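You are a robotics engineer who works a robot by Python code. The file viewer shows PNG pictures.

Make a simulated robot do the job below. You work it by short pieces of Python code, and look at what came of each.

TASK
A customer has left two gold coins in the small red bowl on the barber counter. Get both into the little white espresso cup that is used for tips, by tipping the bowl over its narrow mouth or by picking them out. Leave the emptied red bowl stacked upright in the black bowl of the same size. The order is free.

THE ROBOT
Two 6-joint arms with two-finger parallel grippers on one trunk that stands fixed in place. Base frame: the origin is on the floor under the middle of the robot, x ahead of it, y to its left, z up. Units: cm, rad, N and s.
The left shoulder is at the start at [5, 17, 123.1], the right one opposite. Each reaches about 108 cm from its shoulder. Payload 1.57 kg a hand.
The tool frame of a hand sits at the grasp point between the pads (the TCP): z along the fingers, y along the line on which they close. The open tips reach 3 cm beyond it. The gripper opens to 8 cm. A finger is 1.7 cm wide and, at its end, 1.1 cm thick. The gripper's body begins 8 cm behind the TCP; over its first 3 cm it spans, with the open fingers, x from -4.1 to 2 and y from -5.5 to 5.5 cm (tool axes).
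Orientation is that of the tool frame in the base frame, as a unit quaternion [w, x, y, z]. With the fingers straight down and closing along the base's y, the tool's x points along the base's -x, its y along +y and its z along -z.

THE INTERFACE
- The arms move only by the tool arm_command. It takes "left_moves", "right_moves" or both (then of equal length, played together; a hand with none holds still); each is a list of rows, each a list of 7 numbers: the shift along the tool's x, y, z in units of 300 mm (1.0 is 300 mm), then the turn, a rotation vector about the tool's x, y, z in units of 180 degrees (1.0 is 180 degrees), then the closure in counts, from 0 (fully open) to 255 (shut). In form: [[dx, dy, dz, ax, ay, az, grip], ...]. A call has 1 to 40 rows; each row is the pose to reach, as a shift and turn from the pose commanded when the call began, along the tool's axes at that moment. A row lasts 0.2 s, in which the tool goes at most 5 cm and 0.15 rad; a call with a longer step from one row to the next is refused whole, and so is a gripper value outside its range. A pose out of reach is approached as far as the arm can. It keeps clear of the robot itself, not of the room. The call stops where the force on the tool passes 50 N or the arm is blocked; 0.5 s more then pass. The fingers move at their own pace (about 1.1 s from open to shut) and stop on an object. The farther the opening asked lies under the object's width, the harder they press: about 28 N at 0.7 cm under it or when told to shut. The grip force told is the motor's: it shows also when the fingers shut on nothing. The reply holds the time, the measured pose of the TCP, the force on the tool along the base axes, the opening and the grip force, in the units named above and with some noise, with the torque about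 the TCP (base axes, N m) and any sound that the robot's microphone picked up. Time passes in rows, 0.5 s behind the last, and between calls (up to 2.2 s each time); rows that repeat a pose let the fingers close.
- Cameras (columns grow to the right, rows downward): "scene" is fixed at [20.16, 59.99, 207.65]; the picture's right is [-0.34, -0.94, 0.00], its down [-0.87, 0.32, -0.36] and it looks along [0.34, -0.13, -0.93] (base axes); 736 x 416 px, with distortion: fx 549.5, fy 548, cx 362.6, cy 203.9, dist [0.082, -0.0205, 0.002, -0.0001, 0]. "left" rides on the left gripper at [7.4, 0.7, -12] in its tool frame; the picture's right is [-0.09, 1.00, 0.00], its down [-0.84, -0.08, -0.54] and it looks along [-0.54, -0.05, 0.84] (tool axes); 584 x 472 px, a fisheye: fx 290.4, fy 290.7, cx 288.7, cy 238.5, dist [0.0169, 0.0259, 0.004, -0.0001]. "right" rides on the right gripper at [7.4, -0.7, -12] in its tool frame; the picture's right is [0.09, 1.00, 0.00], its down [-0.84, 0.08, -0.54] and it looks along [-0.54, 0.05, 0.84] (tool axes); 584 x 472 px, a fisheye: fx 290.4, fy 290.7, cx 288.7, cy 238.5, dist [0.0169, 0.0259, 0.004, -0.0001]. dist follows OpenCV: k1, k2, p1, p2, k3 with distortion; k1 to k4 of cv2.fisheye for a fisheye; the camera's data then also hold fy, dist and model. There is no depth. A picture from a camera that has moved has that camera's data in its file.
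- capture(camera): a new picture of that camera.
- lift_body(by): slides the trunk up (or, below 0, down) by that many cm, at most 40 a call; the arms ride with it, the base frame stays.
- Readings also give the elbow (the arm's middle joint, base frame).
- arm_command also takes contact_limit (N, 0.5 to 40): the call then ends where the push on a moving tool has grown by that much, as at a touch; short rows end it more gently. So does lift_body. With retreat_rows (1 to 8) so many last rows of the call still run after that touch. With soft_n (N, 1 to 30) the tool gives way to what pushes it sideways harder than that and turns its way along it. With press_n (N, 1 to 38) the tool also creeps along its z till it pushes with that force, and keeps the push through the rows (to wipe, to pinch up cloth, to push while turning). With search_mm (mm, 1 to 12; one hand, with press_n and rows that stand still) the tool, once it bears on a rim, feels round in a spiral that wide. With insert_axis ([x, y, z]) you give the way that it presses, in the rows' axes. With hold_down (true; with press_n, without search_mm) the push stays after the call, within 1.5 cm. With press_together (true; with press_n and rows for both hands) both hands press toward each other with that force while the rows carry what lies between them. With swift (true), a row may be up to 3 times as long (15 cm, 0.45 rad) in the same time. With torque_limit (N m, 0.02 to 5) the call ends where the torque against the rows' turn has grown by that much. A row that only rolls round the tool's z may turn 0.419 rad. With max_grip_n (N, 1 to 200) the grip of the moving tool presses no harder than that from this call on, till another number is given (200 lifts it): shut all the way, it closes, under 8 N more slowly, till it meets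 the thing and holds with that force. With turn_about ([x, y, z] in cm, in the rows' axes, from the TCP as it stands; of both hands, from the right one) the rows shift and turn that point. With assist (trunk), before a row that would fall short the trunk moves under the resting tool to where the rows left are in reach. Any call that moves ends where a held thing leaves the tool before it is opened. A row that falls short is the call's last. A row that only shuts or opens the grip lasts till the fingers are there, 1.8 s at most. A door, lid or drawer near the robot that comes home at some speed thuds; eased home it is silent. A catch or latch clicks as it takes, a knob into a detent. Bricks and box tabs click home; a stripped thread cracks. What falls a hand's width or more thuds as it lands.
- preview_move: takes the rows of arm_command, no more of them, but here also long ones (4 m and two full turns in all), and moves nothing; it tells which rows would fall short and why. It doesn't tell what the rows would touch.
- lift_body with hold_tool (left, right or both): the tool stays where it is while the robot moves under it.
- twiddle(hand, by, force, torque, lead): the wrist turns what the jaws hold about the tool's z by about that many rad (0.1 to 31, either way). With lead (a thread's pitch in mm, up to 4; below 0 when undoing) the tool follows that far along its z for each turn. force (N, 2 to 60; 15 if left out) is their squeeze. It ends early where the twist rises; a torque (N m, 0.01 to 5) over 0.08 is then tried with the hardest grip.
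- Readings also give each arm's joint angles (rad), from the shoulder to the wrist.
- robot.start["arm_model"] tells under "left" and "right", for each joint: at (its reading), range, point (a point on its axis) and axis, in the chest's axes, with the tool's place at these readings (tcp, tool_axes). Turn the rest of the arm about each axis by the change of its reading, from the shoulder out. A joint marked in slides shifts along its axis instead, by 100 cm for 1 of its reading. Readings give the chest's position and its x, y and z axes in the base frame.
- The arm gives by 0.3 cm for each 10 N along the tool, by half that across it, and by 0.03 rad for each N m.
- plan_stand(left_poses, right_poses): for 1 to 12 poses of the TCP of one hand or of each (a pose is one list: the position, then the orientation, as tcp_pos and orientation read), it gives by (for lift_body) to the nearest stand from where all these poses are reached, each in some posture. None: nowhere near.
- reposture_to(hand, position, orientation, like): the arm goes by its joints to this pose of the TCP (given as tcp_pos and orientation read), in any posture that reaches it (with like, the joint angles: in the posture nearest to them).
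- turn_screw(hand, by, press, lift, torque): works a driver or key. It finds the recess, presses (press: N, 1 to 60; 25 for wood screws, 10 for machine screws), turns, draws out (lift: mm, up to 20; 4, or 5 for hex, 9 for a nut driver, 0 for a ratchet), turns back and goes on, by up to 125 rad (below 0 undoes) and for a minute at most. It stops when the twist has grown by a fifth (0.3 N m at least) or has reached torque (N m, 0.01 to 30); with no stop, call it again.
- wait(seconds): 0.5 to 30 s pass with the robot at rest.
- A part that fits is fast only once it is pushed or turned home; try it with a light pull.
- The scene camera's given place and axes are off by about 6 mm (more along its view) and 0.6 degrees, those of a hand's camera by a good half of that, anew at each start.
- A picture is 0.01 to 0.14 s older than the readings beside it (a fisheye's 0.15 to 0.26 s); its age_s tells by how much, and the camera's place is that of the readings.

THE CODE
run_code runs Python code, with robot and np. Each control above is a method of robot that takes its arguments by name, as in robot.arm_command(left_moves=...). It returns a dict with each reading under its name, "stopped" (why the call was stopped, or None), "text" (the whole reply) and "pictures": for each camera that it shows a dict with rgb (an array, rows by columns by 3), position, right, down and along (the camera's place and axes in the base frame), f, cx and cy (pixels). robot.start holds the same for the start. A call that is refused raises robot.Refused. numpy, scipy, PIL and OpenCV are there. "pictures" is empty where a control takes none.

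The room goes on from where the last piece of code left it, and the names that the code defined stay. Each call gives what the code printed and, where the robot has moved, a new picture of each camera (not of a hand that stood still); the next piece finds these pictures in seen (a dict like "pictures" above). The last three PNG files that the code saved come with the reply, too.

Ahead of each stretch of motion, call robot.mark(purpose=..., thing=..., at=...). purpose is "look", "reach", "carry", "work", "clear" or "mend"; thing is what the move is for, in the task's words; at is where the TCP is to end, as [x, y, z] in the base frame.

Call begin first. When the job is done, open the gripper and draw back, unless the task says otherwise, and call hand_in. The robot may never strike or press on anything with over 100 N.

Request:
begin()

```text
The code runs in /workdir/runs/start0.
time_s: 0.0
left_tcp_pos: [79.36, 16.98, 100.95]
left_orientation: [-0.001, -0.001, 1.0, -0.001]
left_contact_force: [-0.1, 0.1, 0.6]
left_moment: [-0.01, -0.01, 0.03]
left_grip_width: 8.01
left_grasp_force: 0.1
left_joint angles: [0.0, 0.0, 0.155, 0.187, 0.0, -1.571, 0.0]
left_elbow: [69.12, 16.89, 123.2]
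right_tcp_pos: [79.4, -17.11, 100.95]
right_orientation: [-0.001, 0.0, 1.0, 0.001]
right_contact_force: [-0.3, -0.8, 0.4]
right_moment: [0.0, 0.01, -0.06]
right_grip_width: 8.01
right_grasp_force: 0.0
right_joint angles: [0.0, 0.0, 0.154, 0.188, 0.0, -1.571, 0.0]
right_elbow: [69.19, -17.14, 123.07]
trunk travel left (down, up): [-73.6, 23.4]
chest position: [0.11, -0.03, 122.96]
chest axes: [[1.0, 0.0, -0.0009], [0.0, 1.0, 0.0], [0.0009, 0.0, 1.0]]
at 0 s; pictures: scene, right, left
```

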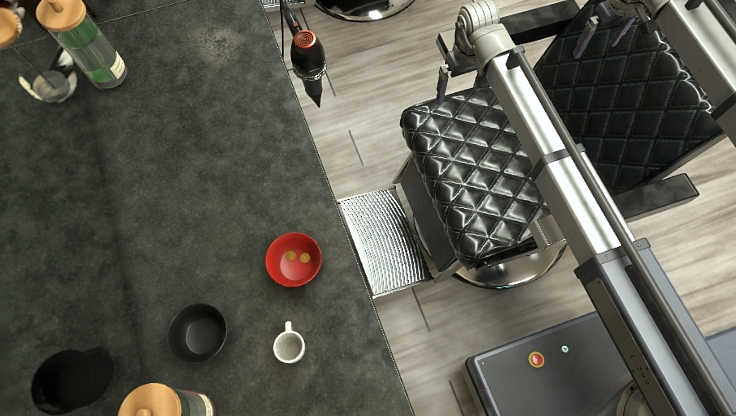

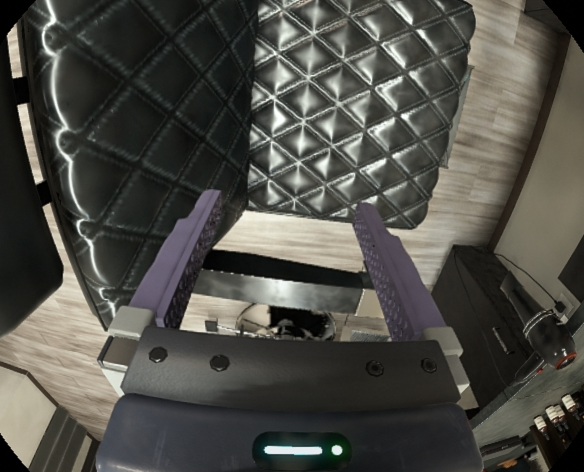

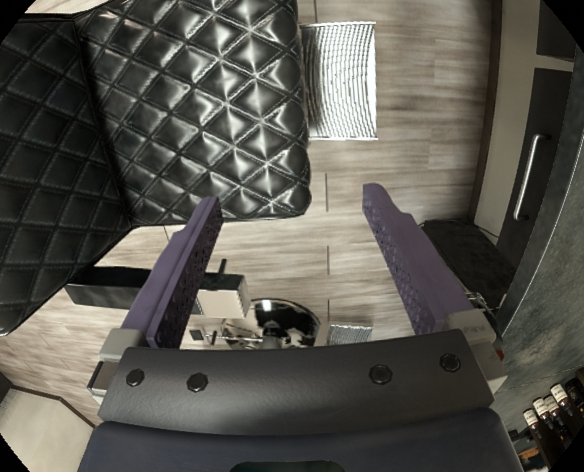

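```python
import cv2, json
from PIL import Image
s=robot.start
print({k:v for k,v in s.items() if k not in('pictures','text')})
p=s['pictures']['scene']
print({k:v for k,v in p.items() if k!='rgb'})
print({k:v for k,v in s['pictures']['left'].items() if k!='rgb'})
ims=[]
for i in range(8):
    r=robot.capture(camera='scene')
    ims.append(r['pictures']['scene']['rgb'].astype(float))
print(r['text'])
sc=np.mean(ims,0).astype(np.uint8)
sc0=sc.copy()
Image.fromarray(sc).resize((1472,832),Image.LANCZOS).save('scene.png')
Image.fromarray(sc[215:385,150:350]).resize((1200,1020),Image.BICUBIC).save('crop.png')
```

```text
{'stopped': None, 'time_s': 0.0, 'left_tcp_pos': [79.36, 16.98, 100.95], 'left_orientation': [-0.001, -0.001, 1.0, -0.001], 'left_contact_force': [-0.1, 0.1, 0.6], 'left_moment': [-0.01, -0.01, 0.03], 'left_grip_width': 8.01, 'left_grasp_force': 0.1, 'left_joint angles': [0.0, 0.0, 0.155, 0.187, 0.0, -1.571, 0.0], 'left_elbow': [69.12, 16.89, 123.2], 'right_tcp_pos': [79.4, -17.11, 100.95], 'right_orientation': [-0.001, 0.0, 1.0, 0.001], 'right_contact_force': [-0.3, -0.8, 0.4], 'right_moment': [0.0, 0.01, -0.06], 'right_grip_width': 8.01, 'right_grasp_force': 0.0, 'right_joint angles': [0.0, 0.0, 0.154, 0.188, 0.0, -1.571, 0.0], 'right_elbow': [69.19, -17.14, 123.07], 'trunk travel left (down, up)': [-73.6, 23.4], 'chest position': [0.11, -0.03, 122.96], 'chest axes': [[1.0, 0.0, -0.0009], [0.0, 1.0, 0.0], [0.0009, 0.0, 1.0]], 'arm_model': {'left': {'at': [0.0, 0.0, 0.15499, 0.18762, 0.0, -1.5708, 0.0], 'range': [[-1.8675, 1.8675], [0.0, 0.0], [0.0, 0.24435], [0.0, 0.24435], [-2.86234, 2.86234], [-2.00713, 2.00713], [-3.00197, 3.00197]], 'point': [[4.9, 17.0, -10.93], [4.89, 17.0, 0.07], [48.39, 17.0, 0.11], [69.14, 17.0, 0.13], [69.14, 17.0, 0.13], [79.14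, 17.0, 0.14], [79.15, 17.0, -6.36]], 'axis': [[-0.0009, 0.0, 1.0], [0.0, 0.0, 0.0], [1.0, 0.0, 0.0009], [1.0, 0.0, 0.0009], [-1.0, 0.0, -0.0009], [0.0, -1.0, -0.0001], [-0.0009, -0.0001, 1.0]], 'slides': [False, False, True, True, False, False, False], 'tcp': [79.16, 17.0, -21.86], 'tool_axes': [[-1.0, 0.0, -0.0009], [0.0, 1.0, 0.0001], [0.0009, 0.0001, -1.0]]}, 'right': {'at': [0.0, 0.0, 0.15324, 0.18919, 0.0, -1.5708, 0.00017], 'range': [[-1.8675, 1.8675], [0.0, 0.0], [0.0, 0.24435], [0.0, 0.24435], [-2.86234, 2.86234], [-2.00713, 2.00713], [-3.00197, 3.00197]], 'point': [[4.9, -17.0, -10.93], [4.89, -17.0, 0.07], [48.22, -17.0, 0.11], [69.14, -17.0, 0.13], [69.14, -17.0, 0.13], [79.14, -17.0, 0.14], [79.15, -17.0, -6.36]], 'axis': [[0.0009, 0.0, -1.0], [0.0, 0.0, 0.0], [1.0, 0.0, 0.0009], [1.0, 0.0, 0.0009], [1.0, 0.0, 0.0009], [0.0, -1.0, 0.0001], [0.0009, -0.0001, -1.0]], 'slides': [False, False, True, True, False, False, False], 'tcp': [79.16, -17.0, -21.86], 'tool_axes': [[-1.0, 0.0001, -0.0009], [0.0001, 1.0, -0.0001], [0.0009, -0.0001, -1.0]]}}}
{'position': array([ 20.16,  59.99, 207.65]), 'right': array([-0.3447, -0.9387,  0.    ]), 'down': array([-0.8745,  0.3211, -0.3636]), 'along': array([ 0.3413, -0.1253, -0.9315]), 'f': 549.5, 'cx': 362.6, 'cy': 203.9, 'fy': 548.0, 'dist': array([ 0.082 , -0.0205,  0.002 , -0.0001,  0.    ]), 'model': 'radial', 'age_s': 0.037}
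{'position': array([ 72.05,  17.71, 112.82]), 'right': array([9.180e-02, 9.957e-01, 2.000e-04]), 'down': array([ 0.8368, -0.0773,  0.542 ]), 'along': array([ 0.5397, -0.0497, -0.8404]), 'f': 290.4, 'cx': 288.7, 'cy': 238.5, 'fy': 290.7, 'dist': array([ 0.0169,  0.0259,  0.004 , -0.0001]), 'model': 'fisheye', 'age_s': 0.226}
taken
at 0 s; pictures: scene.png, crop.png
```

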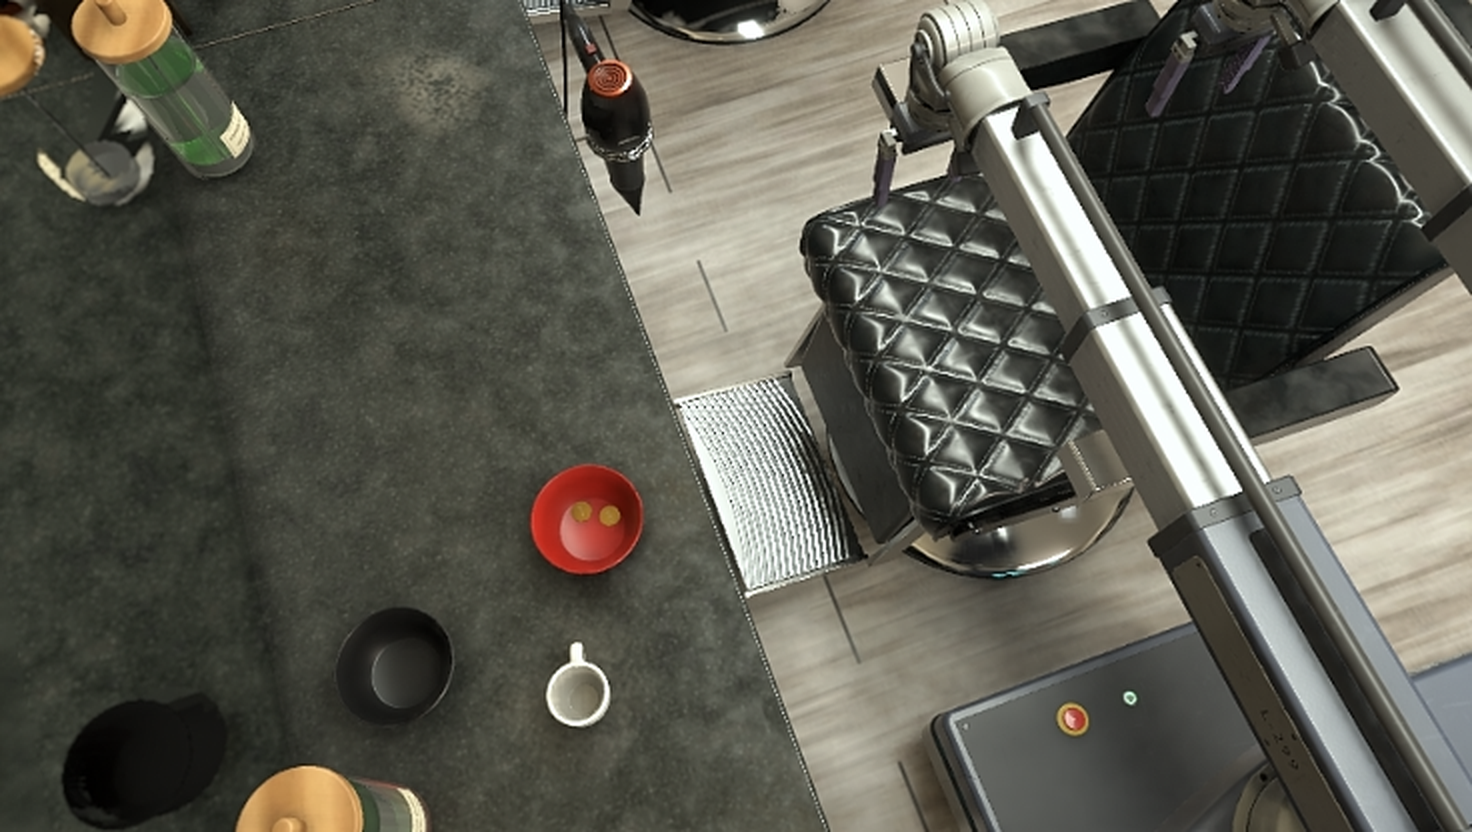

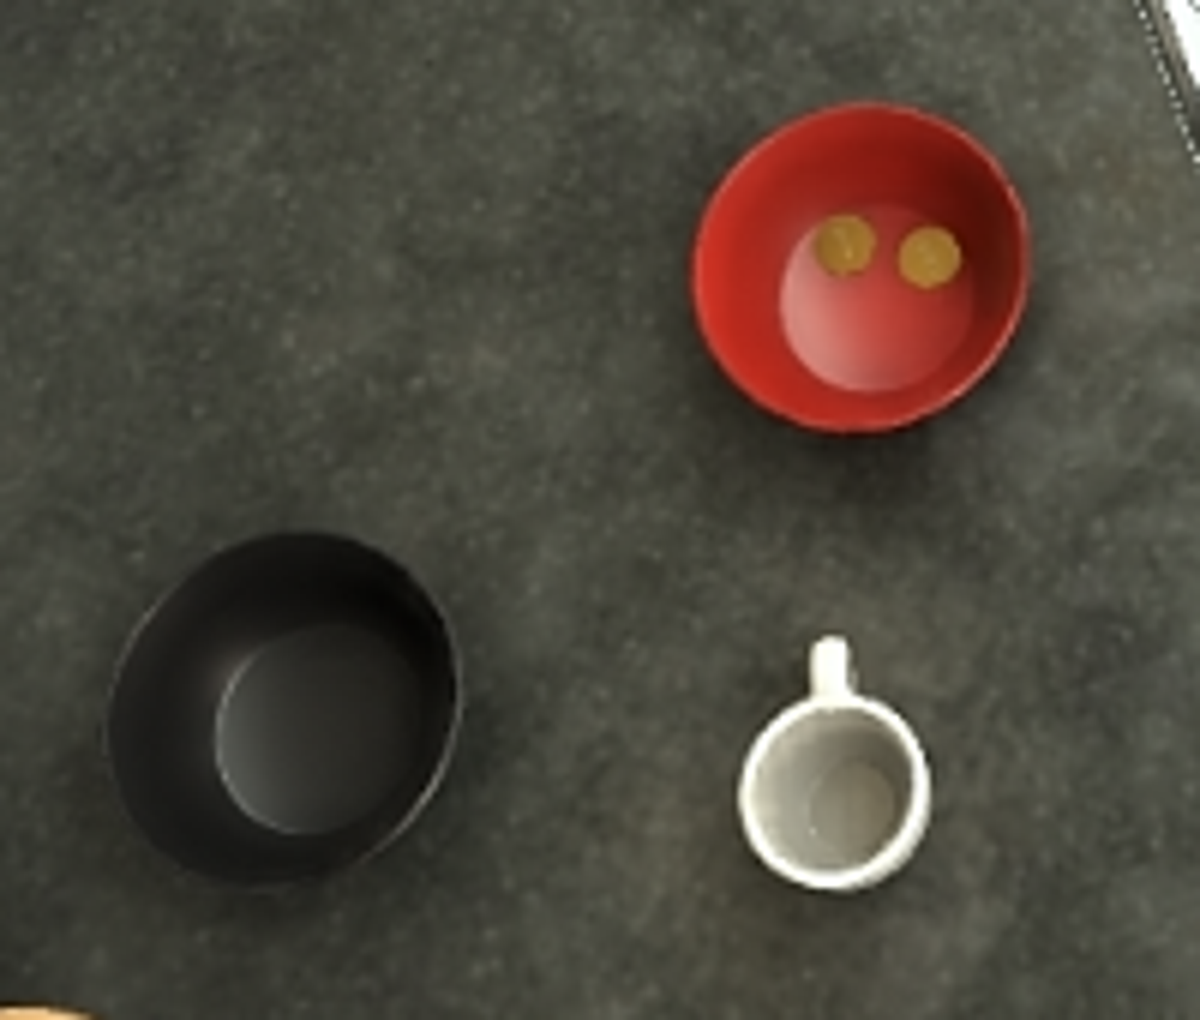

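```python
from scipy.spatial.transform import Rotation as Rot
from scipy.optimize import least_squares
np.set_printoptions(precision=3,suppress=True)
def KK(p): return np.array([[p['f'],0,p['cx']],[0,p['fy'],p['cy']],[0,0,1.]])
def Rc(p): return np.array([p['right'],p['down'],p['along']]).T
def rays(p,uv):
    uv=np.array(uv,float).reshape(-1,1,2)
    if p['model']=='fisheye':
        xy=(uv[:,0]-[p['cx'],p['cy']])/[p['f'],p['fy']]
        td=np.linalg.norm(xy,axis=1); t=td.copy(); k=p['dist']
        for i in range(20):
            t=t-(t*(1+k[0]*t**2+k[1]*t**4+k[2]*t**6+k[3]*t**8)-td)/(1+3*k[0]*t**2+5*k[1]*t**4+7*k[2]*t**6+9*k[3]*t**8)
        d=np.c_[xy/np.maximum(td,1e-9)[:,None]*np.sin(t)[:,None],np.cos(t)]
    else:
        n=cv2.undistortPoints(uv,KK(p),np.array(p['dist']))[:,0]
        d=np.c_[n,np.ones(len(n))]
    d=d@Rc(p).T
    return d/np.linalg.norm(d,axis=1)[:,None]
def back(p,uv,z):
    d=rays(p,uv); o=np.array(p['position'])
    return o+d*((z-o[2])/d[:,2])[:,None]
def proj(p,X):
    X=(np.array(X,float).reshape(-1,3)-p['position'])@Rc(p)
    if p['model']=='fisheye':
        r=np.linalg.norm(X[:,:2],axis=1); t=np.arctan2(r,X[:,2]); k=p['dist']
        td=t*(1+k[0]*t**2+k[1]*t**4+k[2]*t**6+k[3]*t**8)
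        return X[:,:2]/np.maximum(r,1e-9)[:,None]*td[:,None]*[p['f'],p['fy']]+[p['cx'],p['cy']]
    return cv2.projectPoints(X,np.zeros(3),np.zeros(3),KK(p),np.array(p['dist']))[0][:,0]
PS=s['pictures']['scene']
def c2(uv,x0=150,y0=215,k=6): return (np.array(uv,float)+.5)/k-.5+[x0,y0]
red=c2([(870,103),(950,125),(1010,190),(1028,260),(1000,350),(940,408),(850,433),(770,408),(712,345),(695,275),(720,195),(790,125)])
blk=c2([(300,533),(390,565),(445,630),(462,700),(440,780),(370,855),(265,887),(170,855),(120,790),(107,730),(135,640),(210,562)])
cup=c2([(835,692),(900,722),(925,790),(900,858),(830,888),(765,860),(740,795),(768,722)])
for z in (80,90,100,110):
    print('z',z)
    for n,q in (('red',red),('blk',blk),('cup',cup)):
        X=back(PS,q,z)[:,:2]
        f=least_squares(lambda a:np.linalg.norm(X-a[:2],axis=1)-a[2],[*X.mean(0),5])
        print(n,f.x,f.fun)
    print('edge',back(PS,[(262,2),(337,201),(413,413)],z))
for c in ('left','right'):
    im=np.mean([robot.capture(camera=c)['pictures'][c]['rgb'].astype(float) for i in range(4)],0)
    Image.fromarray((255*(im/255)**.7).astype(np.uint8)).resize((1168,944),Image.LANCZOS).save(c+'.png')
```

```text
z 80
red [59.392 63.261  6.661] [ 0.149  0.052 -0.092 -0.061 -0.063  0.034  0.134  0.016 -0.046 -0.027
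 -0.127  0.031]
blk [50.464 88.678  6.47 ] [ 0.119 -0.192 -0.138  0.089  0.13   0.052 -0.039 -0.114 -0.05   0.08
  0.005  0.059]
cup [40.382 70.344  3.51 ] [ 0.062 -0.081 -0.059  0.102  0.017 -0.051 -0.053  0.062]
edge [[135.589  48.409  80.   ]
 [ 69.868  48.554  80.   ]
 [ 17.896  49.3    80.   ]]
z 90
red [56.319 63.005  6.139] [ 0.137  0.048 -0.085 -0.056 -0.058  0.031  0.123  0.015 -0.042 -0.025
 -0.117  0.029]
blk [48.09  86.43   5.963] [ 0.109 -0.177 -0.127  0.082  0.12   0.048 -0.036 -0.105 -0.046  0.074
  0.005  0.054]
cup [38.798 69.533  3.235] [ 0.057 -0.075 -0.054  0.094  0.016 -0.047 -0.049  0.057]
edge [[126.546  49.316  90.   ]
 [ 65.974  49.45   90.   ]
 [ 18.073  50.138  90.   ]]
z 100
red [53.245 62.749  5.617] [ 0.125  0.044 -0.078 -0.051 -0.053  0.029  0.113  0.014 -0.039 -0.023
 -0.107  0.026]
blk [45.716 84.183  5.456] [ 0.1   -0.162 -0.116  0.075  0.109  0.044 -0.033 -0.096 -0.042  0.067
  0.004  0.05 ]
cup [37.214 68.722  2.96 ] [ 0.052 -0.068 -0.05   0.086  0.015 -0.043 -0.044  0.052]
edge [[117.503  50.224 100.   ]
 [ 62.08   50.346 100.   ]
 [ 18.251  50.975 100.   ]]
z 110
red [50.172 62.492  5.095] [ 0.114  0.04  -0.071 -0.047 -0.048  0.026  0.102  0.012 -0.035 -0.021
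 -0.097  0.024]
blk [43.342 81.935  4.949] [ 0.091 -0.147 -0.106  0.068  0.099  0.04  -0.03  -0.087 -0.038  0.061
  0.004  0.045]
cup [35.63  67.911  2.685] [ 0.048 -0.062 -0.045  0.078  0.013 -0.039 -0.04   0.047]
edge [[108.461  51.131 110.   ]
 [ 58.186  51.242 110.   ]
 [ 18.428  51.813 110.   ]]
at 0 s; pictures: left.png, right.png
```

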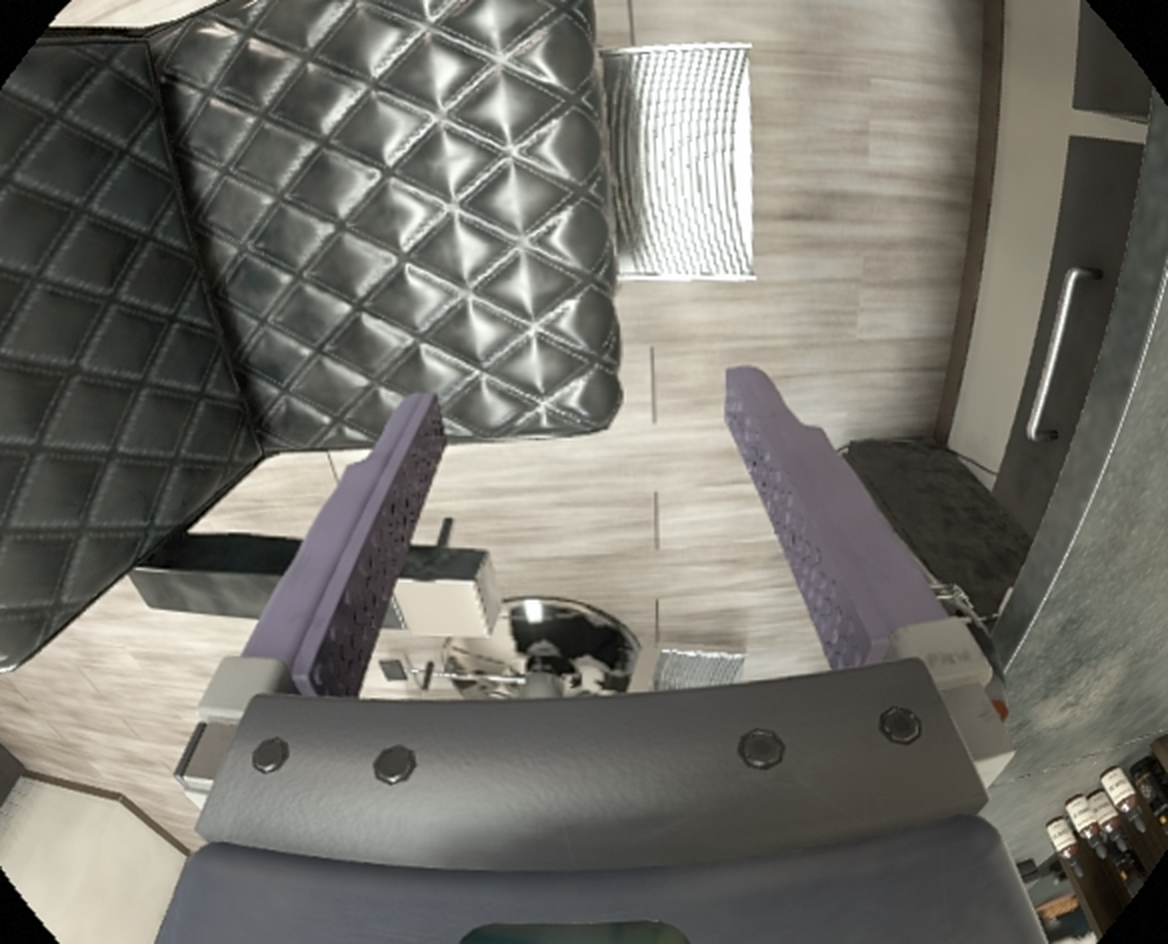

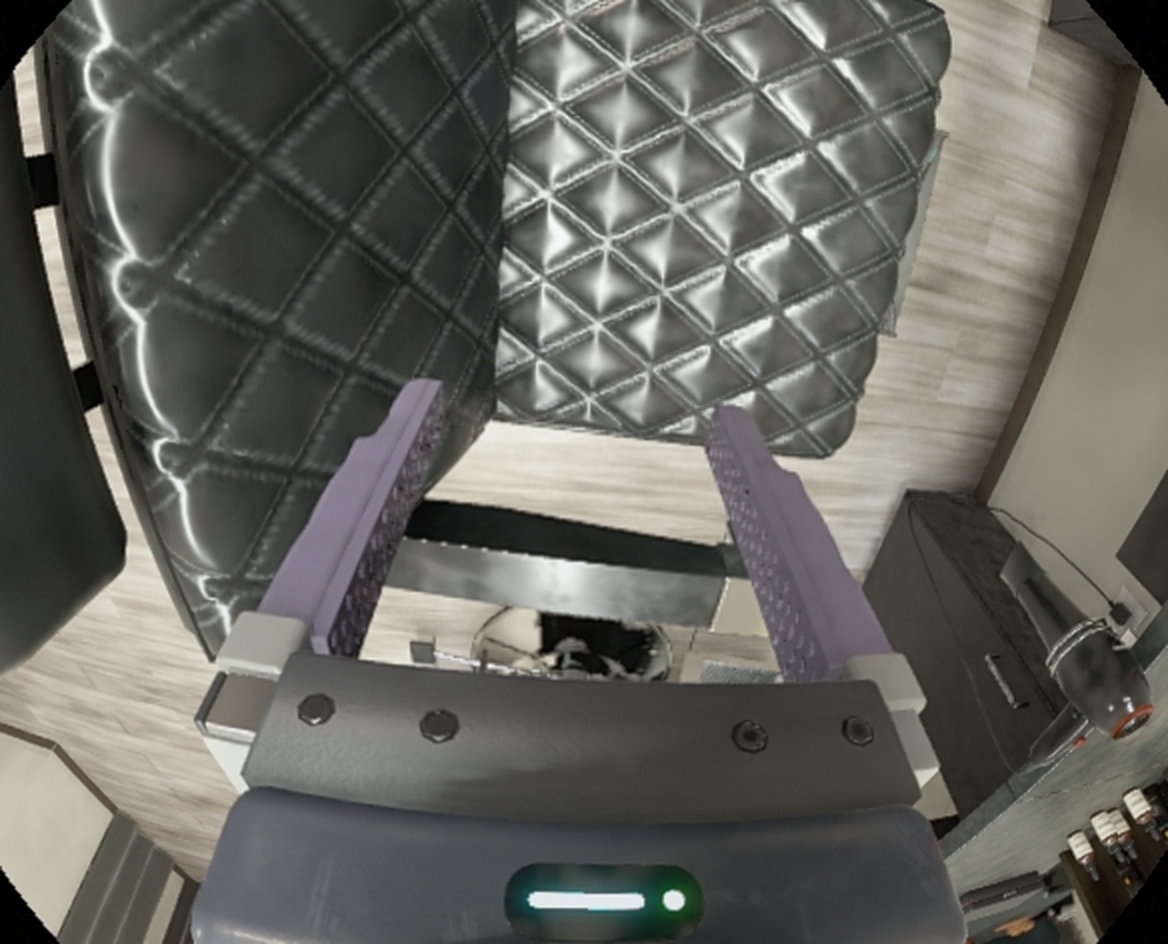

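```python
PL=s['pictures']['left']; PR=s['pictures']['right']
d=rays(PS,[(262,2),(413,413)]); n=np.cross(d[0],d[1]); 
def hitplane(p,uv):
    r=rays(p,uv); o=np.array(p['position'])
    return o+r*(((PS['position']-o)@n)/(r@n))[:,None]
print(hitplane(PL,np.array([(1165,290),(1104,440),(1055,545),(1015,625)])/2))
print(hitplane(PL,np.array([(1165,185),(1090,400),(1040,530)])/2))
Image.open('left.png').crop((900,100,1168,944)).resize((536,1688)).save('c.png')
print(robot.preview_move(left_moves=[[0,0,-10/30,0,0,0,0],[24/30,45/30,-10/30,0,0,0,0],[24/30,45/30,10/30,0,0,0,0]]))
print(robot.plan_stand(left_poses=[[55,62,95,0,0,1,0]]))
```

```text
[[ 77.857  49.638  89.443]
 [ 87.893  49.492  88.601]
 [ 96.669  49.391  88.196]
 [104.869  49.326  88.158]]
[[72.32  49.549 87.881]
 [86.119 49.331 86.529]
 [96.661 49.243 86.423]]
{'stopped': None, 'text': "left hand would fall short: row 1, 2, 3 (row 1: the arm can't take that pose from this posture; short by 10.1 cm and 0.0 rad; the last pose is in reach with the trunk moved by -10.0 cm; with assist the robot looks for a place from which the rows are in reach)", 'left hand would fall short': "row 1, 2, 3 (row 1: the arm can't take that pose from this posture; short by 10.1 cm and 0.0 rad; the last pose is in reach with the trunk moved by -10.0 cm; with assist the robot looks for a place from which the rows are in reach)", 'pictures': {}}
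{'stopped': None, 'text': 'by: None', 'by': None, 'pictures': {}}
at 0 s; pictures: scene, c.png
```

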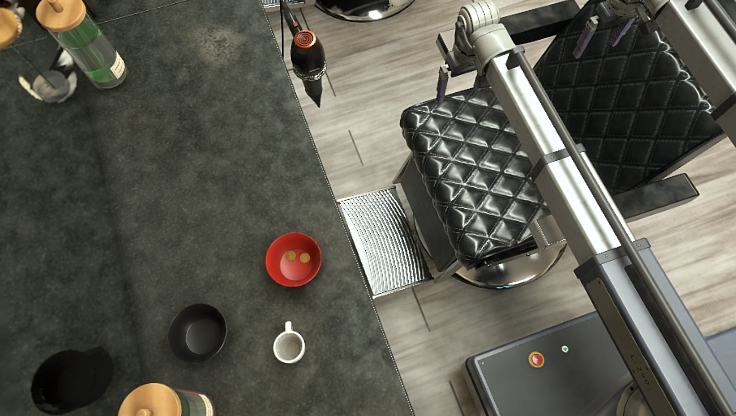

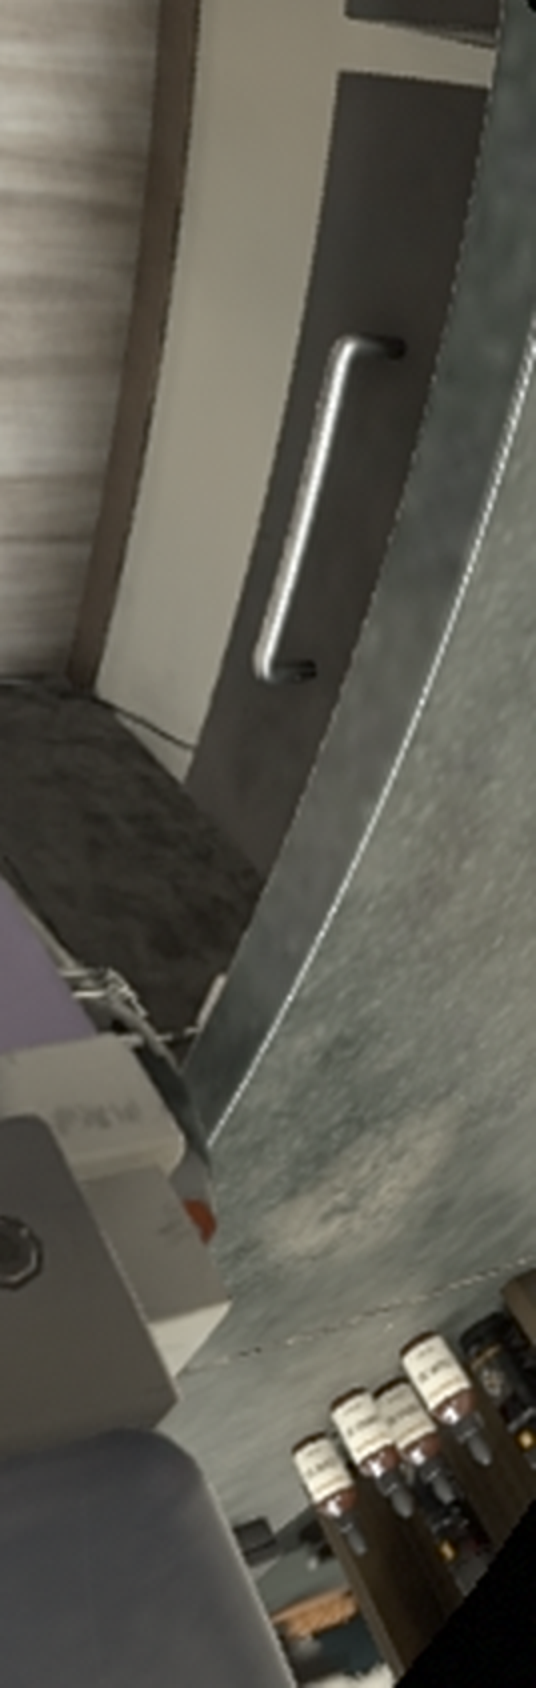

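```python
q=(np.array([(533,325),(430,690),(330,920),(215,1135)])/2+[900,100]+.5)/2-.5
print(hitplane(PL,q))
for dz in (0.1,0.3,0.5,1,2,3,5,8,-1,-3,-5,-8):
    print(dz,robot.preview_move(left_moves=[[0,0,dz/30,0,0,0,0]])['text'])
print(robot.preview_move(left_moves=[[24/30,45/30,0,0,0,0,0]])['text'])
print(robot.preview_move(left_moves=[[0,0,i/30,0,0,0,0] for i in range(1,12)])['text'])
print(robot.preview_move(left_moves=[[0,0,i/30,0,0,0,0] for i in range(1,12)],right_moves=[[0,0,i/30,0,0,0,0] for i in range(1,12)])['text'])
print([m for m in dir(robot) if not m.startswith('_')])
```

```text
[[ 76.37   49.616  89.041]
 [ 87.723  49.565  89.464]
 [ 96.973  49.495  89.466]
 [108.519  49.41   89.494]]
0.1 every row is in reach
0.3 every row is in reach
0.5 left hand would fall short: row 1 (row 1: the arm can't take that pose from this posture; short by 0.5 cm and 0.0 rad; no clear posture reaches the last pose from here; with assist the robot looks for a place from which the rows are in reach)
1 left hand would fall short: row 1 (row 1: the arm can't take that pose from this posture; short by 1.0 cm and 0.0 rad; no clear posture reaches the last pose from here; with assist the robot looks for a place from which the rows are in reach)
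2 left hand would fall short: row 1 (row 1: the arm can't take that pose from this posture; short by 2.0 cm and 0.0 rad; no clear posture reaches the last pose from here; with assist the robot looks for a place from which the rows are in reach)
3 left hand would fall short: row 1 (row 1: the arm can't take that pose from this posture; short by 3.0 cm and 0.0 rad; no clear posture reaches the last pose from here; with assist the robot looks for a place from which the rows are in reach)
5 left hand would fall short: row 1 (row 1: the arm can't take that pose from this posture; short by 4.9 cm and 0.0 rad; the last pose is in reach with the trunk moved by -5.0 cm; with assist the robot looks for a place from which the rows are in reach)
8 left hand would fall short: row 1 (row 1: the arm can't take that pose from this posture; short by 7.9 cm and 0.0 rad; no clear posture reaches the last pose from here; with assist the robot looks for a place from which the rows are in reach)
-1 left hand would fall short: row 1 (row 1: the arm can't take that pose from this posture; short by 1.0 cm and 0.0 rad; no clear posture reaches the last pose from here; with assist the robot looks for a place from which the rows are in reach)
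-3 left hand would fall short: row 1 (row 1: the arm can't take that pose from this posture; short by 3.0 cm and 0.0 rad; no clear posture reaches the last pose from here; it does with the tool turned by [-0.524, 0.0, 0.0] rad about the base axes; with assist the robot looks for a place from which the rows are in reach)
-5 left hand would fall short: row 1 (row 1: the arm can't take that pose from this posture; short by 5.1 cm and 0.0 rad; the last pose is in reach with the trunk moved by 5.0 cm; with assist the robot looks for a place from which the rows are in reach)
-8 left hand would fall short: row 1 (row 1: the arm can't take that pose from this posture; short by 8.1 cm and 0.0 rad; no clear posture reaches the last pose from here; with assist the robot looks for a place from which the rows are in reach)
every row is in reach
left hand would fall short: row 1, 2, 3, 4, 5, 6, 7, 8, 9, 10, 11 (row 1: the arm can't take that pose from this posture; short by 1.0 cm and 0.0 rad; no clear posture reaches the last pose from here; with assist the robot looks for a place from which the rows are in reach)
left hand would fall short: row 1, 2, 3, 4, 5, 6, 7, 8, 9, 10, 11 (row 1: the arm can't take that pose from this posture; short by 1.0 cm and 0.0 rad; no clear posture reaches the last pose from here; with assist the robot looks for a place from which the rows are in reach)
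right hand would fall short: row 1, 2, 3, 4, 5, 6, 7, 8, 9, 10, 11 (row 1: the arm can't take that pose from this posture; short by 1.0 cm and 0.0 rad; no clear posture reaches the last pose from here; with assist the robot looks for a place from which the rows are in reach)
['Refused', 'start']
at 0 s; pictures: scene
```

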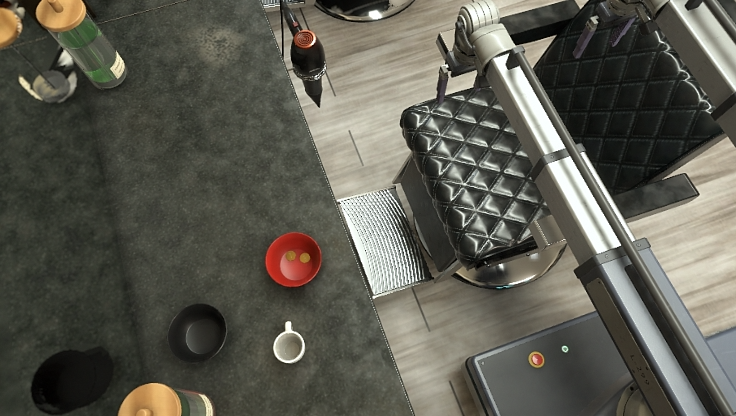

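```python
ZT=89.4
def circ(p,q,z):
    X=back(p,q,z)[:,:2]
    return least_squares(lambda a:np.linalg.norm(X-a[:2],axis=1)-a[2],[*X.mean(0),5]).x
redf=c2([(780,300),(800,360),(870,392),(940,365),(972,295),(885,203),(800,245)])
blkf=c2([(217,735),(240,805),(305,833),(380,805),(420,730),(400,655),(335,623),(250,660)])
print('red floor',circ(PS,redf,ZT+.5),'blk floor',circ(PS,blkf,ZT+.5))
for z in (93,94,95,96,97): print(z,circ(PS,red,z),circ(PS,blk,z),circ(PS,cup,z))
print('cup floor',back(PS,c2([(862,818)]),ZT+.6))
print('coins',back(PS,c2([(845,245),(930,257)]),ZT+.7))
print('jar base',back(PS,[(197,410)],ZT),[back(PS,[(150,412)],z) for z in (105,110,115)])
print('black thing',back(PS,[(92,368),(60,382)],ZT))
def tri(obs):
    A=np.zeros((3,3));b=np.zeros(3)
    for p,uv in obs:
        d=rays(p,[uv])[0];M=np.eye(3)-np.outer(d,d);A+=M;b+=M@p['position']
    X=np.linalg.solve(A,b);return X,[np.round(proj(p,X)[0]-uv,1) for p,uv in obs]
print('backrest far top corner',tri([(PL,(4,334)),(PR,(107,329))]))
print('seat/back corner',tri([(PL,(131,227)),(PR,(246,209))]))
g=(255*(sc0/255.)**.55).astype(np.uint8)
Image.fromarray(g[0:250,430:736]).resize((1224,1000),Image.BICUBIC).save('a.png')
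Image.fromarray(g[200:416,0:340]).resize((1360,864),Image.BICUBIC).save('b.png')
```

```text
red floor [55.018 62.891  3.536] blk floor [47.077 85.521  3.513]
93 [55.397 62.928  5.982] [47.378 85.756  5.811] [38.323 69.29   3.152]
94 [55.089 62.902  5.93 ] [47.14  85.531  5.76 ] [38.164 69.208  3.125]
95 [54.782 62.877  5.878] [46.903 85.307  5.709] [38.006 69.127  3.097]
96 [54.475 62.851  5.826] [46.666 85.082  5.659] [37.848 69.046  3.07 ]
97 [54.167 62.825  5.774] [46.428 84.857  5.608] [37.689 68.965  3.042]
cup floor [[37.536 68.872 90.   ]]
coins [[57.231 63.373 90.1  ]
 [55.711 60.583 90.1  ]]
jar base [[33.568 90.034 89.4  ]] [array([[ 34.36 ,  93.562, 105.   ]]), array([[ 33.668,  91.927, 110.   ]]), array([[ 32.977,  90.292, 115.   ]])]
black thing [[ 48.878 107.77   89.4  ]
 [ 48.456 113.992  89.4  ]]
backrest far top corner (array([102.856, -39.952,  91.043]), [array([-0.1,  0.8]), array([ 0.2, -1. ])])
seat/back corner (array([101.468, -24.394,  56.197]), [array([0. , 0.2]), array([ 0. , -0.2])])
at 0 s; pictures: a.png, b.png
```

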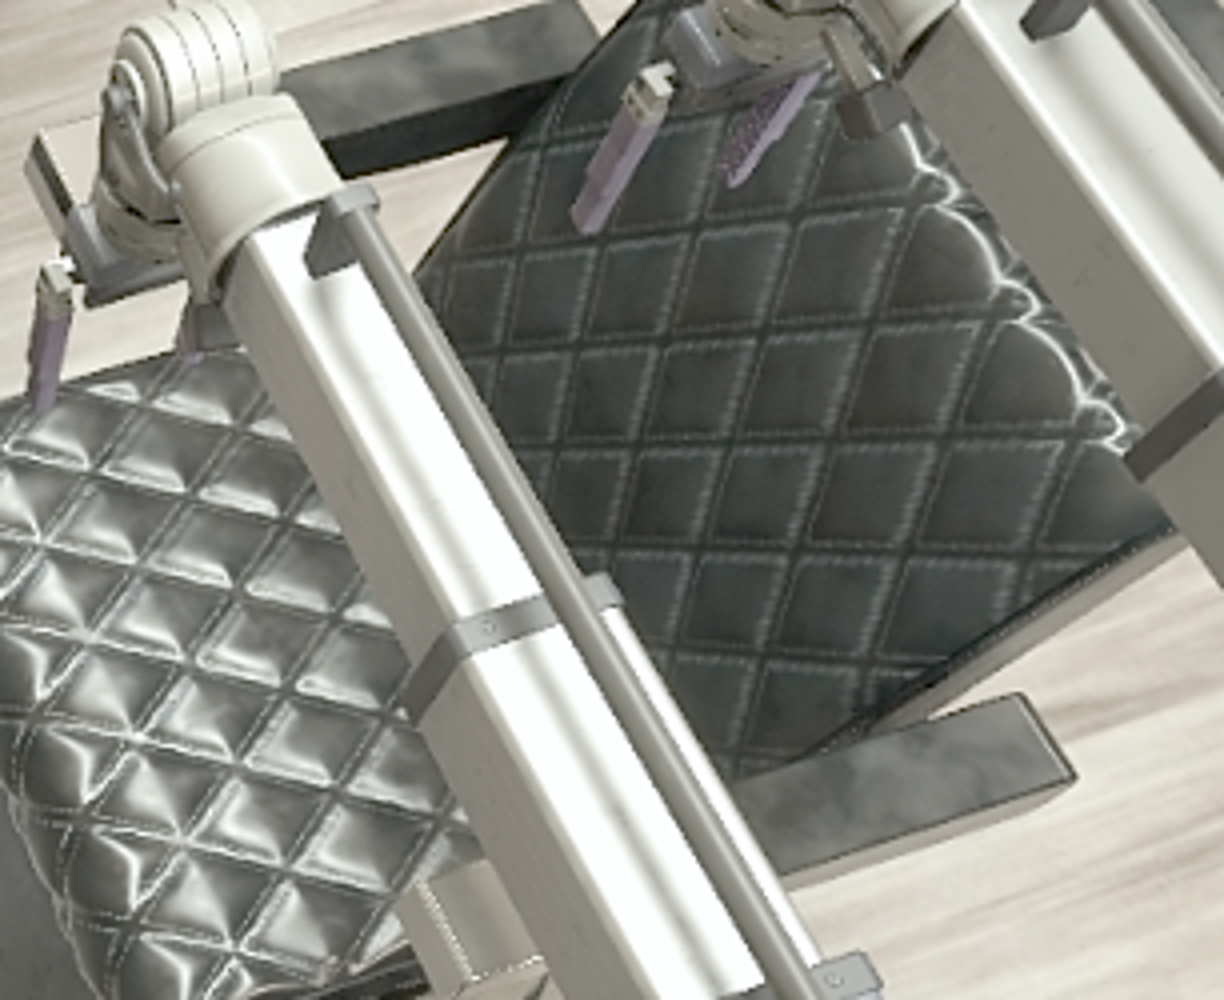

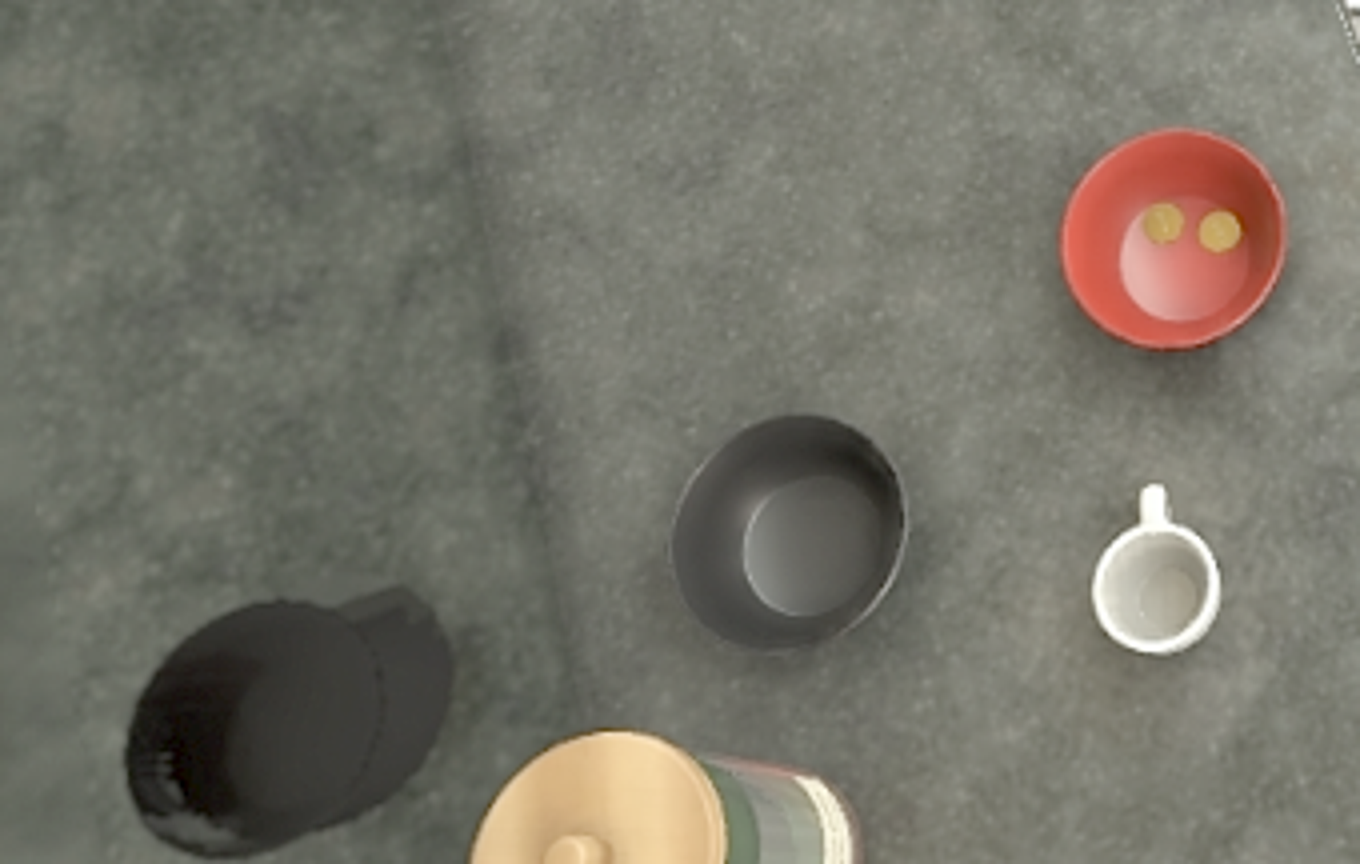

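```python
Z=np.array([0,0,1.]); SH=np.array([5.,17.]); LT=22.0
def q2R(q): return Rot.from_quat([q[1],q[2],q[3],q[0]])
def dirv(a): a=np.radians(a); return np.array([np.cos(a),np.sin(a),0])
def toolR(az,lean):
    a=dirv(az); l=np.radians(lean)
    z=-a*np.sin(l)-Z*np.cos(l); y=a*np.cos(l)-Z*np.sin(l)
    return Rot.from_matrix(np.c_[np.cross(y,z),y,z])
cmdP=np.array([79.33,17.0,100.97]); cmdR=toolR(90,0)
def rows_of(poses,grips):
    out=[]
    if np.isscalar(grips): grips=[grips]*len(poses)
    for (P,R),g in zip(poses,grips):
        out.append([*map(float,cmdR.inv().apply(P-cmdP)/30),*map(float,(cmdR.inv()*R).as_rotvec()/np.pi),float(g)])
    return out
def steps(poses):
    pp=[(cmdP,cmdR)]+list(poses)
    return max(np.linalg.norm(a[0]-b[0]) for a,b in zip(pp,pp[1:])),max((a[1].inv()*b[1]).magnitude() for a,b in zip(pp,pp[1:]))
def ease(n): t=np.arange(1,n+1)/n; return t*t*(3-2*t)
def show(r):
    global last; last=r
    print('\n'.join(l for l in r['text'].split('\n') if not l.startswith(('right_j','right_e','right_o','right_m','right_g','chest axes'))))
HW=cmdP[2]+LT
AZ=147; LEAN=28
G=np.array([55.03,62.9,0])+dirv(AZ)*6.2
R1=toolR(AZ,LEAN); W1=G-LT*R1.apply(Z); W0=cmdP-LT*cmdR.apply(Z)
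poses=[];gr=[]
for t in ease(20):
    W=W0+(W1-W0)*t; W[2]=HW
    R=toolR(90+(AZ-90)*t,LEAN*t); poses.append((W+LT*R.apply(Z),R)); gr.append(110*t)
print(steps(poses),poses[-1][0])
print(robot.preview_move(left_moves=rows_of(poses,gr))['text'])
poses[-1]=(poses[-1][0]-Z*0.8,poses[-1][1])
robot.mark(purpose='reach',thing='small red bowl',at=[float(G[0]),float(G[1]),94.9])
r=robot.arm_command(left_moves=rows_of(poses,gr)); show(r)
cmdP,cmdR=poses[-1]
print(cmdP,robot.preview_move(left_moves=[[0,0,0,0,0,0,110]])['text'])
```

```text
(np.float64(4.214789644109128), 0.08284822714118197) [ 49.83   66.277 103.545]
every row is in reach
time_s: 3.9
left_tcp_pos: [60.17, 44.24, 101.84]
left_orientation: [0.042, -0.289, 0.946, -0.138]
left_contact_force: [-0.7, -0.1, -0.2]
left_moment: [-0.03, 0.01, 0.01]
left_grip_width: 5.71
left_grasp_force: 0.0
left_joint angles: [0.562, 0.0, 0.089, 0.12, 0.29, -1.56, 0.031]
left_elbow: [48.41, 44.11, 123.0]
left hand out of reach, approached as far as the arm can: row 12 (row 12: the arm can't take that pose from this posture; short by 3.2 cm and 0.07 rad)
right_tcp_pos: [79.39, -17.1, 100.98]
right_contact_force: [0.0, -0.5, -0.1]
left joints allow a turn about the tool's z of: [2.967, -2.967]
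trunk travel left (down, up): [-73.6, 23.4]
chest position: [0.07, 0.02, 122.96]
[ 49.83   66.277 102.745] every row is in reach
at 4 s; pictures: scene, left
```

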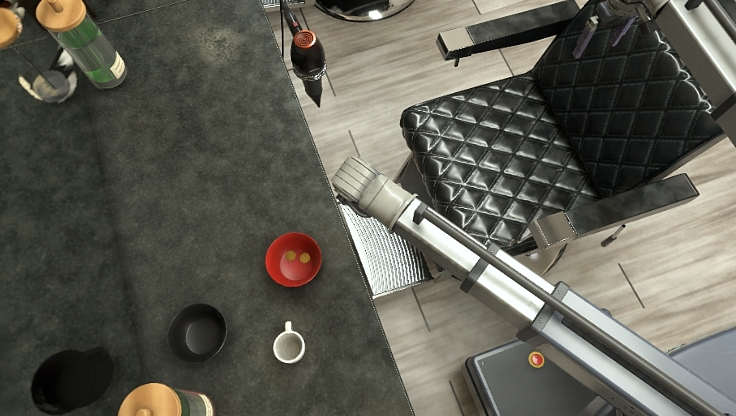

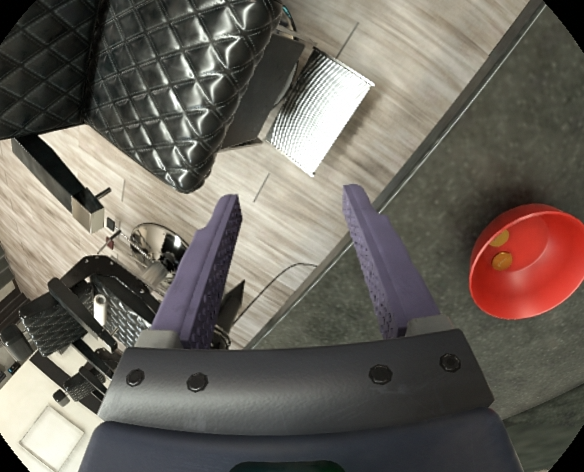

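```python
print(r['text'])
for i in (10,11): print(poses[i][0],poses[i][1].as_quat()[[3,0,1,2]])
def grab(cam,n=6):
    ps=[robot.capture(camera=cam) for i in range(n)]
    p=dict(ps[-1]['pictures'][cam])
    p['rgb']=np.mean([x['pictures'][cam]['rgb'].astype(float) for x in ps],0).astype(np.uint8)
    for k in ('position','right','down','along'): p[k]=np.mean([x['pictures'][cam][k] for x in ps],0)
    return p,ps
P1,ps=grab('left')
print(ps[0].keys()); 
for x in ps: print(x['pictures']['left']['position'],x['pictures']['left']['along']*10)
cmdP=np.array(r['left_tcp_pos']); cmdR=q2R(r['left_orientation'])
def ok(poses,g=110): return robot.preview_move(left_moves=rows_of(poses,g))['text'].startswith('every')
def zband(P,R,n=7):
    out=[]
    for sg in (-1,1):
        a,b=0,1.0
        for i in range(n):
            m=(a+b)/2
            if ok([(P+Z*sg*m,R)]): a=m
            else: b=m
        out.append(sg*a)
    return out
print(zband(cmdP,cmdR))
for i in (11,14,18): print(i,zband(*poses[i]))
print(robot.preview_move(left_moves=rows_of(poses[11:19],110))['text'])
Image.fromarray(P1['rgb'][180:340,440:584]).resize((864,960),Image.BICUBIC).save('a.png')
```

```text
time_s: 3.9
left_tcp_pos: [60.17, 44.24, 101.84]
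left_orientation: [0.042, -0.289, 0.946, -0.138]
left_contact_force: [-0.7, -0.1, -0.2]
left_moment: [-0.03, 0.01, 0.01]
left_grip_width: 5.71
left_grasp_force: 0.0
left_joint angles: [0.562, 0.0, 0.089, 0.12, 0.29, -1.56, 0.031]
left_elbow: [48.41, 44.11, 123.0]
left hand out of reach, approached as far as the arm can: row 12 (row 12: the arm can't take that pose from this posture; short by 3.2 cm and 0.07 rad)
right_tcp_pos: [79.39, -17.1, 100.98]
right_orientation: [-0.001, 0.0, 1.0, 0.001]
right_contact_force: [0.0, -0.5, -0.1]
right_moment: [0.0, 0.03, -0.02]
right_grip_width: 8.01
right_grasp_force: 0.1
right_joint angles: [0.0, 0.0, 0.154, 0.19, 0.0, -1.573, 0.0]
right_elbow: [69.19, -17.14, 123.07]
left joints allow a turn about the tool's z of: [2.967, -2.967]
trunk travel left (down, up): [-73.6, 23.4]
chest position: [0.07, 0.02, 122.96]
chest axes: [[1.0, 0.0, -0.0006], [0.0, 1.0, -0.0004], [0.0006, 0.0004, 1.0]]
[ 60.696  43.427 101.832] [ 0.039 -0.279  0.95  -0.134]
[ 58.718  47.1   102.064] [ 0.05  -0.313  0.937 -0.15 ]
dict_keys(['stopped', 'text', 'taken', 'pictures'])
[ 51.74  43.64 113.15] [ 6.092  0.632 -7.905]
[ 51.74  43.64 113.15] [ 6.092  0.632 -7.905]
[ 51.74  43.64 113.15] [ 6.092  0.632 -7.905]
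[ 51.74  43.64 113.15] [ 6.092  0.632 -7.905]
[ 51.74  43.64 113.15] [ 6.092  0.632 -7.905]
[ 51.74  43.64 113.15] [ 6.092  0.632 -7.905]
[-0.53125, 0.078125]
11 [-0.5703125, 0]
14 [-0.6640625, 0]
18 [0, 0]
left hand would fall short: row 1, 2, 3, 4, 5, 6, 7, 8 (row 1: the arm can't take that pose from this posture; short by 1.1 cm and 0.017 rad; no clear posture reaches the last pose from here; it does with the tool turned by [-0.192, 0.122, -0.122] rad about the base axes; with assist the robot looks for a place from which the rows are in reach)
at 4 s; pictures: scene, a.png
```

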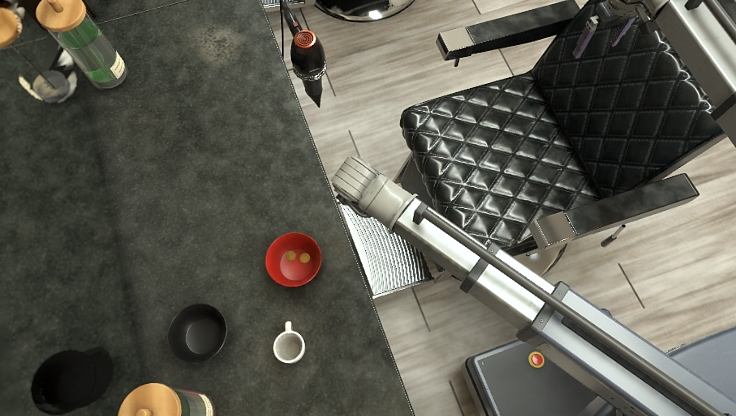

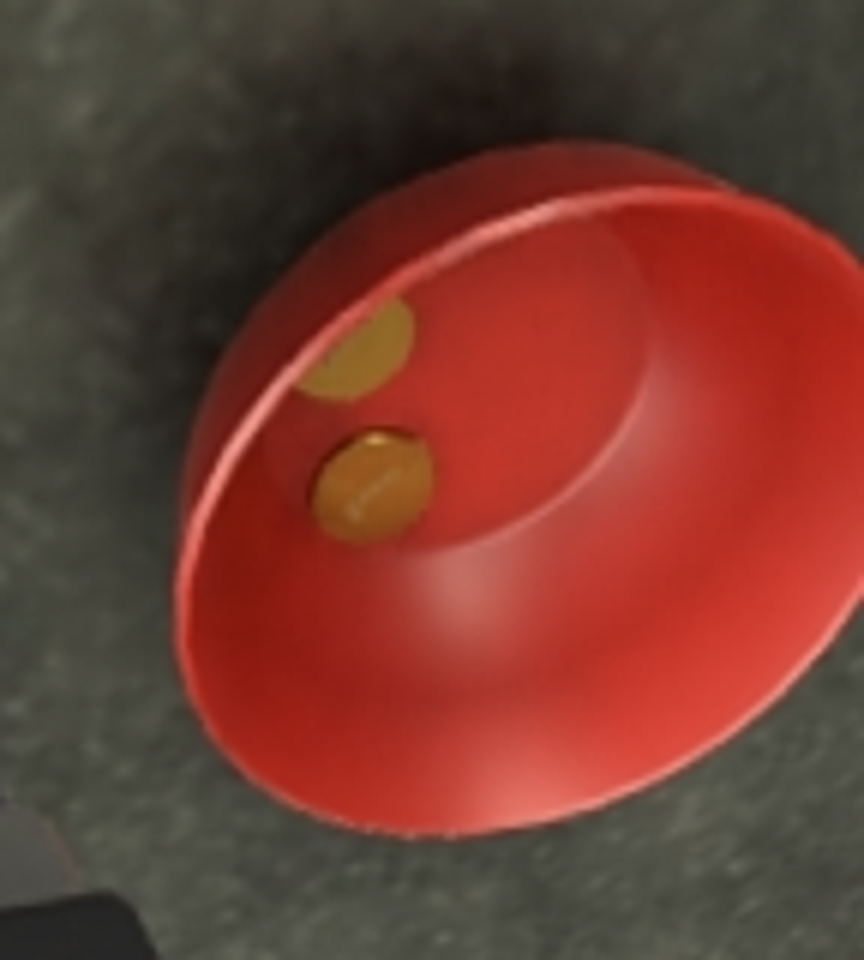

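```python
import time
def okrow(d,rv,g=110):
    return robot.preview_move(left_moves=[[*map(float,np.array(d)/30),*map(float,np.array(rv)/np.pi),g]])['text'].startswith('every')
def centre(P,R,g=110,n=7):
    s0=None
    for dz in (0,-.3,.3,-.6,.6,-.9,.9,-1.3,1.3):
        if ok([(P+Z*dz,R)],g): s0=dz;break
    if s0 is None: return None
    out=[]
    for sg in (-1,1):
        a,b=0,.8
        for i in range(n):
            m=(a+b)/2
            if ok([(P+Z*(s0+sg*m),R)],g): a=m
            else: b=m
        out.append(s0+sg*(a+b)/2)
    return np.mean(out),out[1]-out[0]
t0=time.time()
for d in ([0,0,0],[15,0,0],[-15,0,0],[0,20,0],[0,-15,0]):
    print(d,centre(cmdP+d,cmdR))
Wc=cmdP-LT*cmdR.apply(Z)
for az,l in ((123,0),(123,30),(123,-30),(123,60),(123,-60),(123,-85)):
    R=toolR(az,l); print(az,l,centre(Wc+LT*R.apply(Z),R))
print(time.time()-t0)
```

```text
[0, 0, 0] (np.float64(-0.22812500000000002), 0.6125)
[15, 0, 0] (np.float64(-0.38125), 0.4812500000000001)
[-15, 0, 0] (np.float64(-0.403125), 0.4625)
[0, 20, 0] (np.float64(-0.4125), 0.33125000000000004)
[0, -15, 0] (np.float64(-0.36250000000000004), 0.46875000000000006)
123 0 None
123 30 (np.float64(-0.421875), 0.375)
123 -30 None
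123 60 None
123 -60 None
123 -85 None
39.596407651901245
at 4 s; pictures: scene
```

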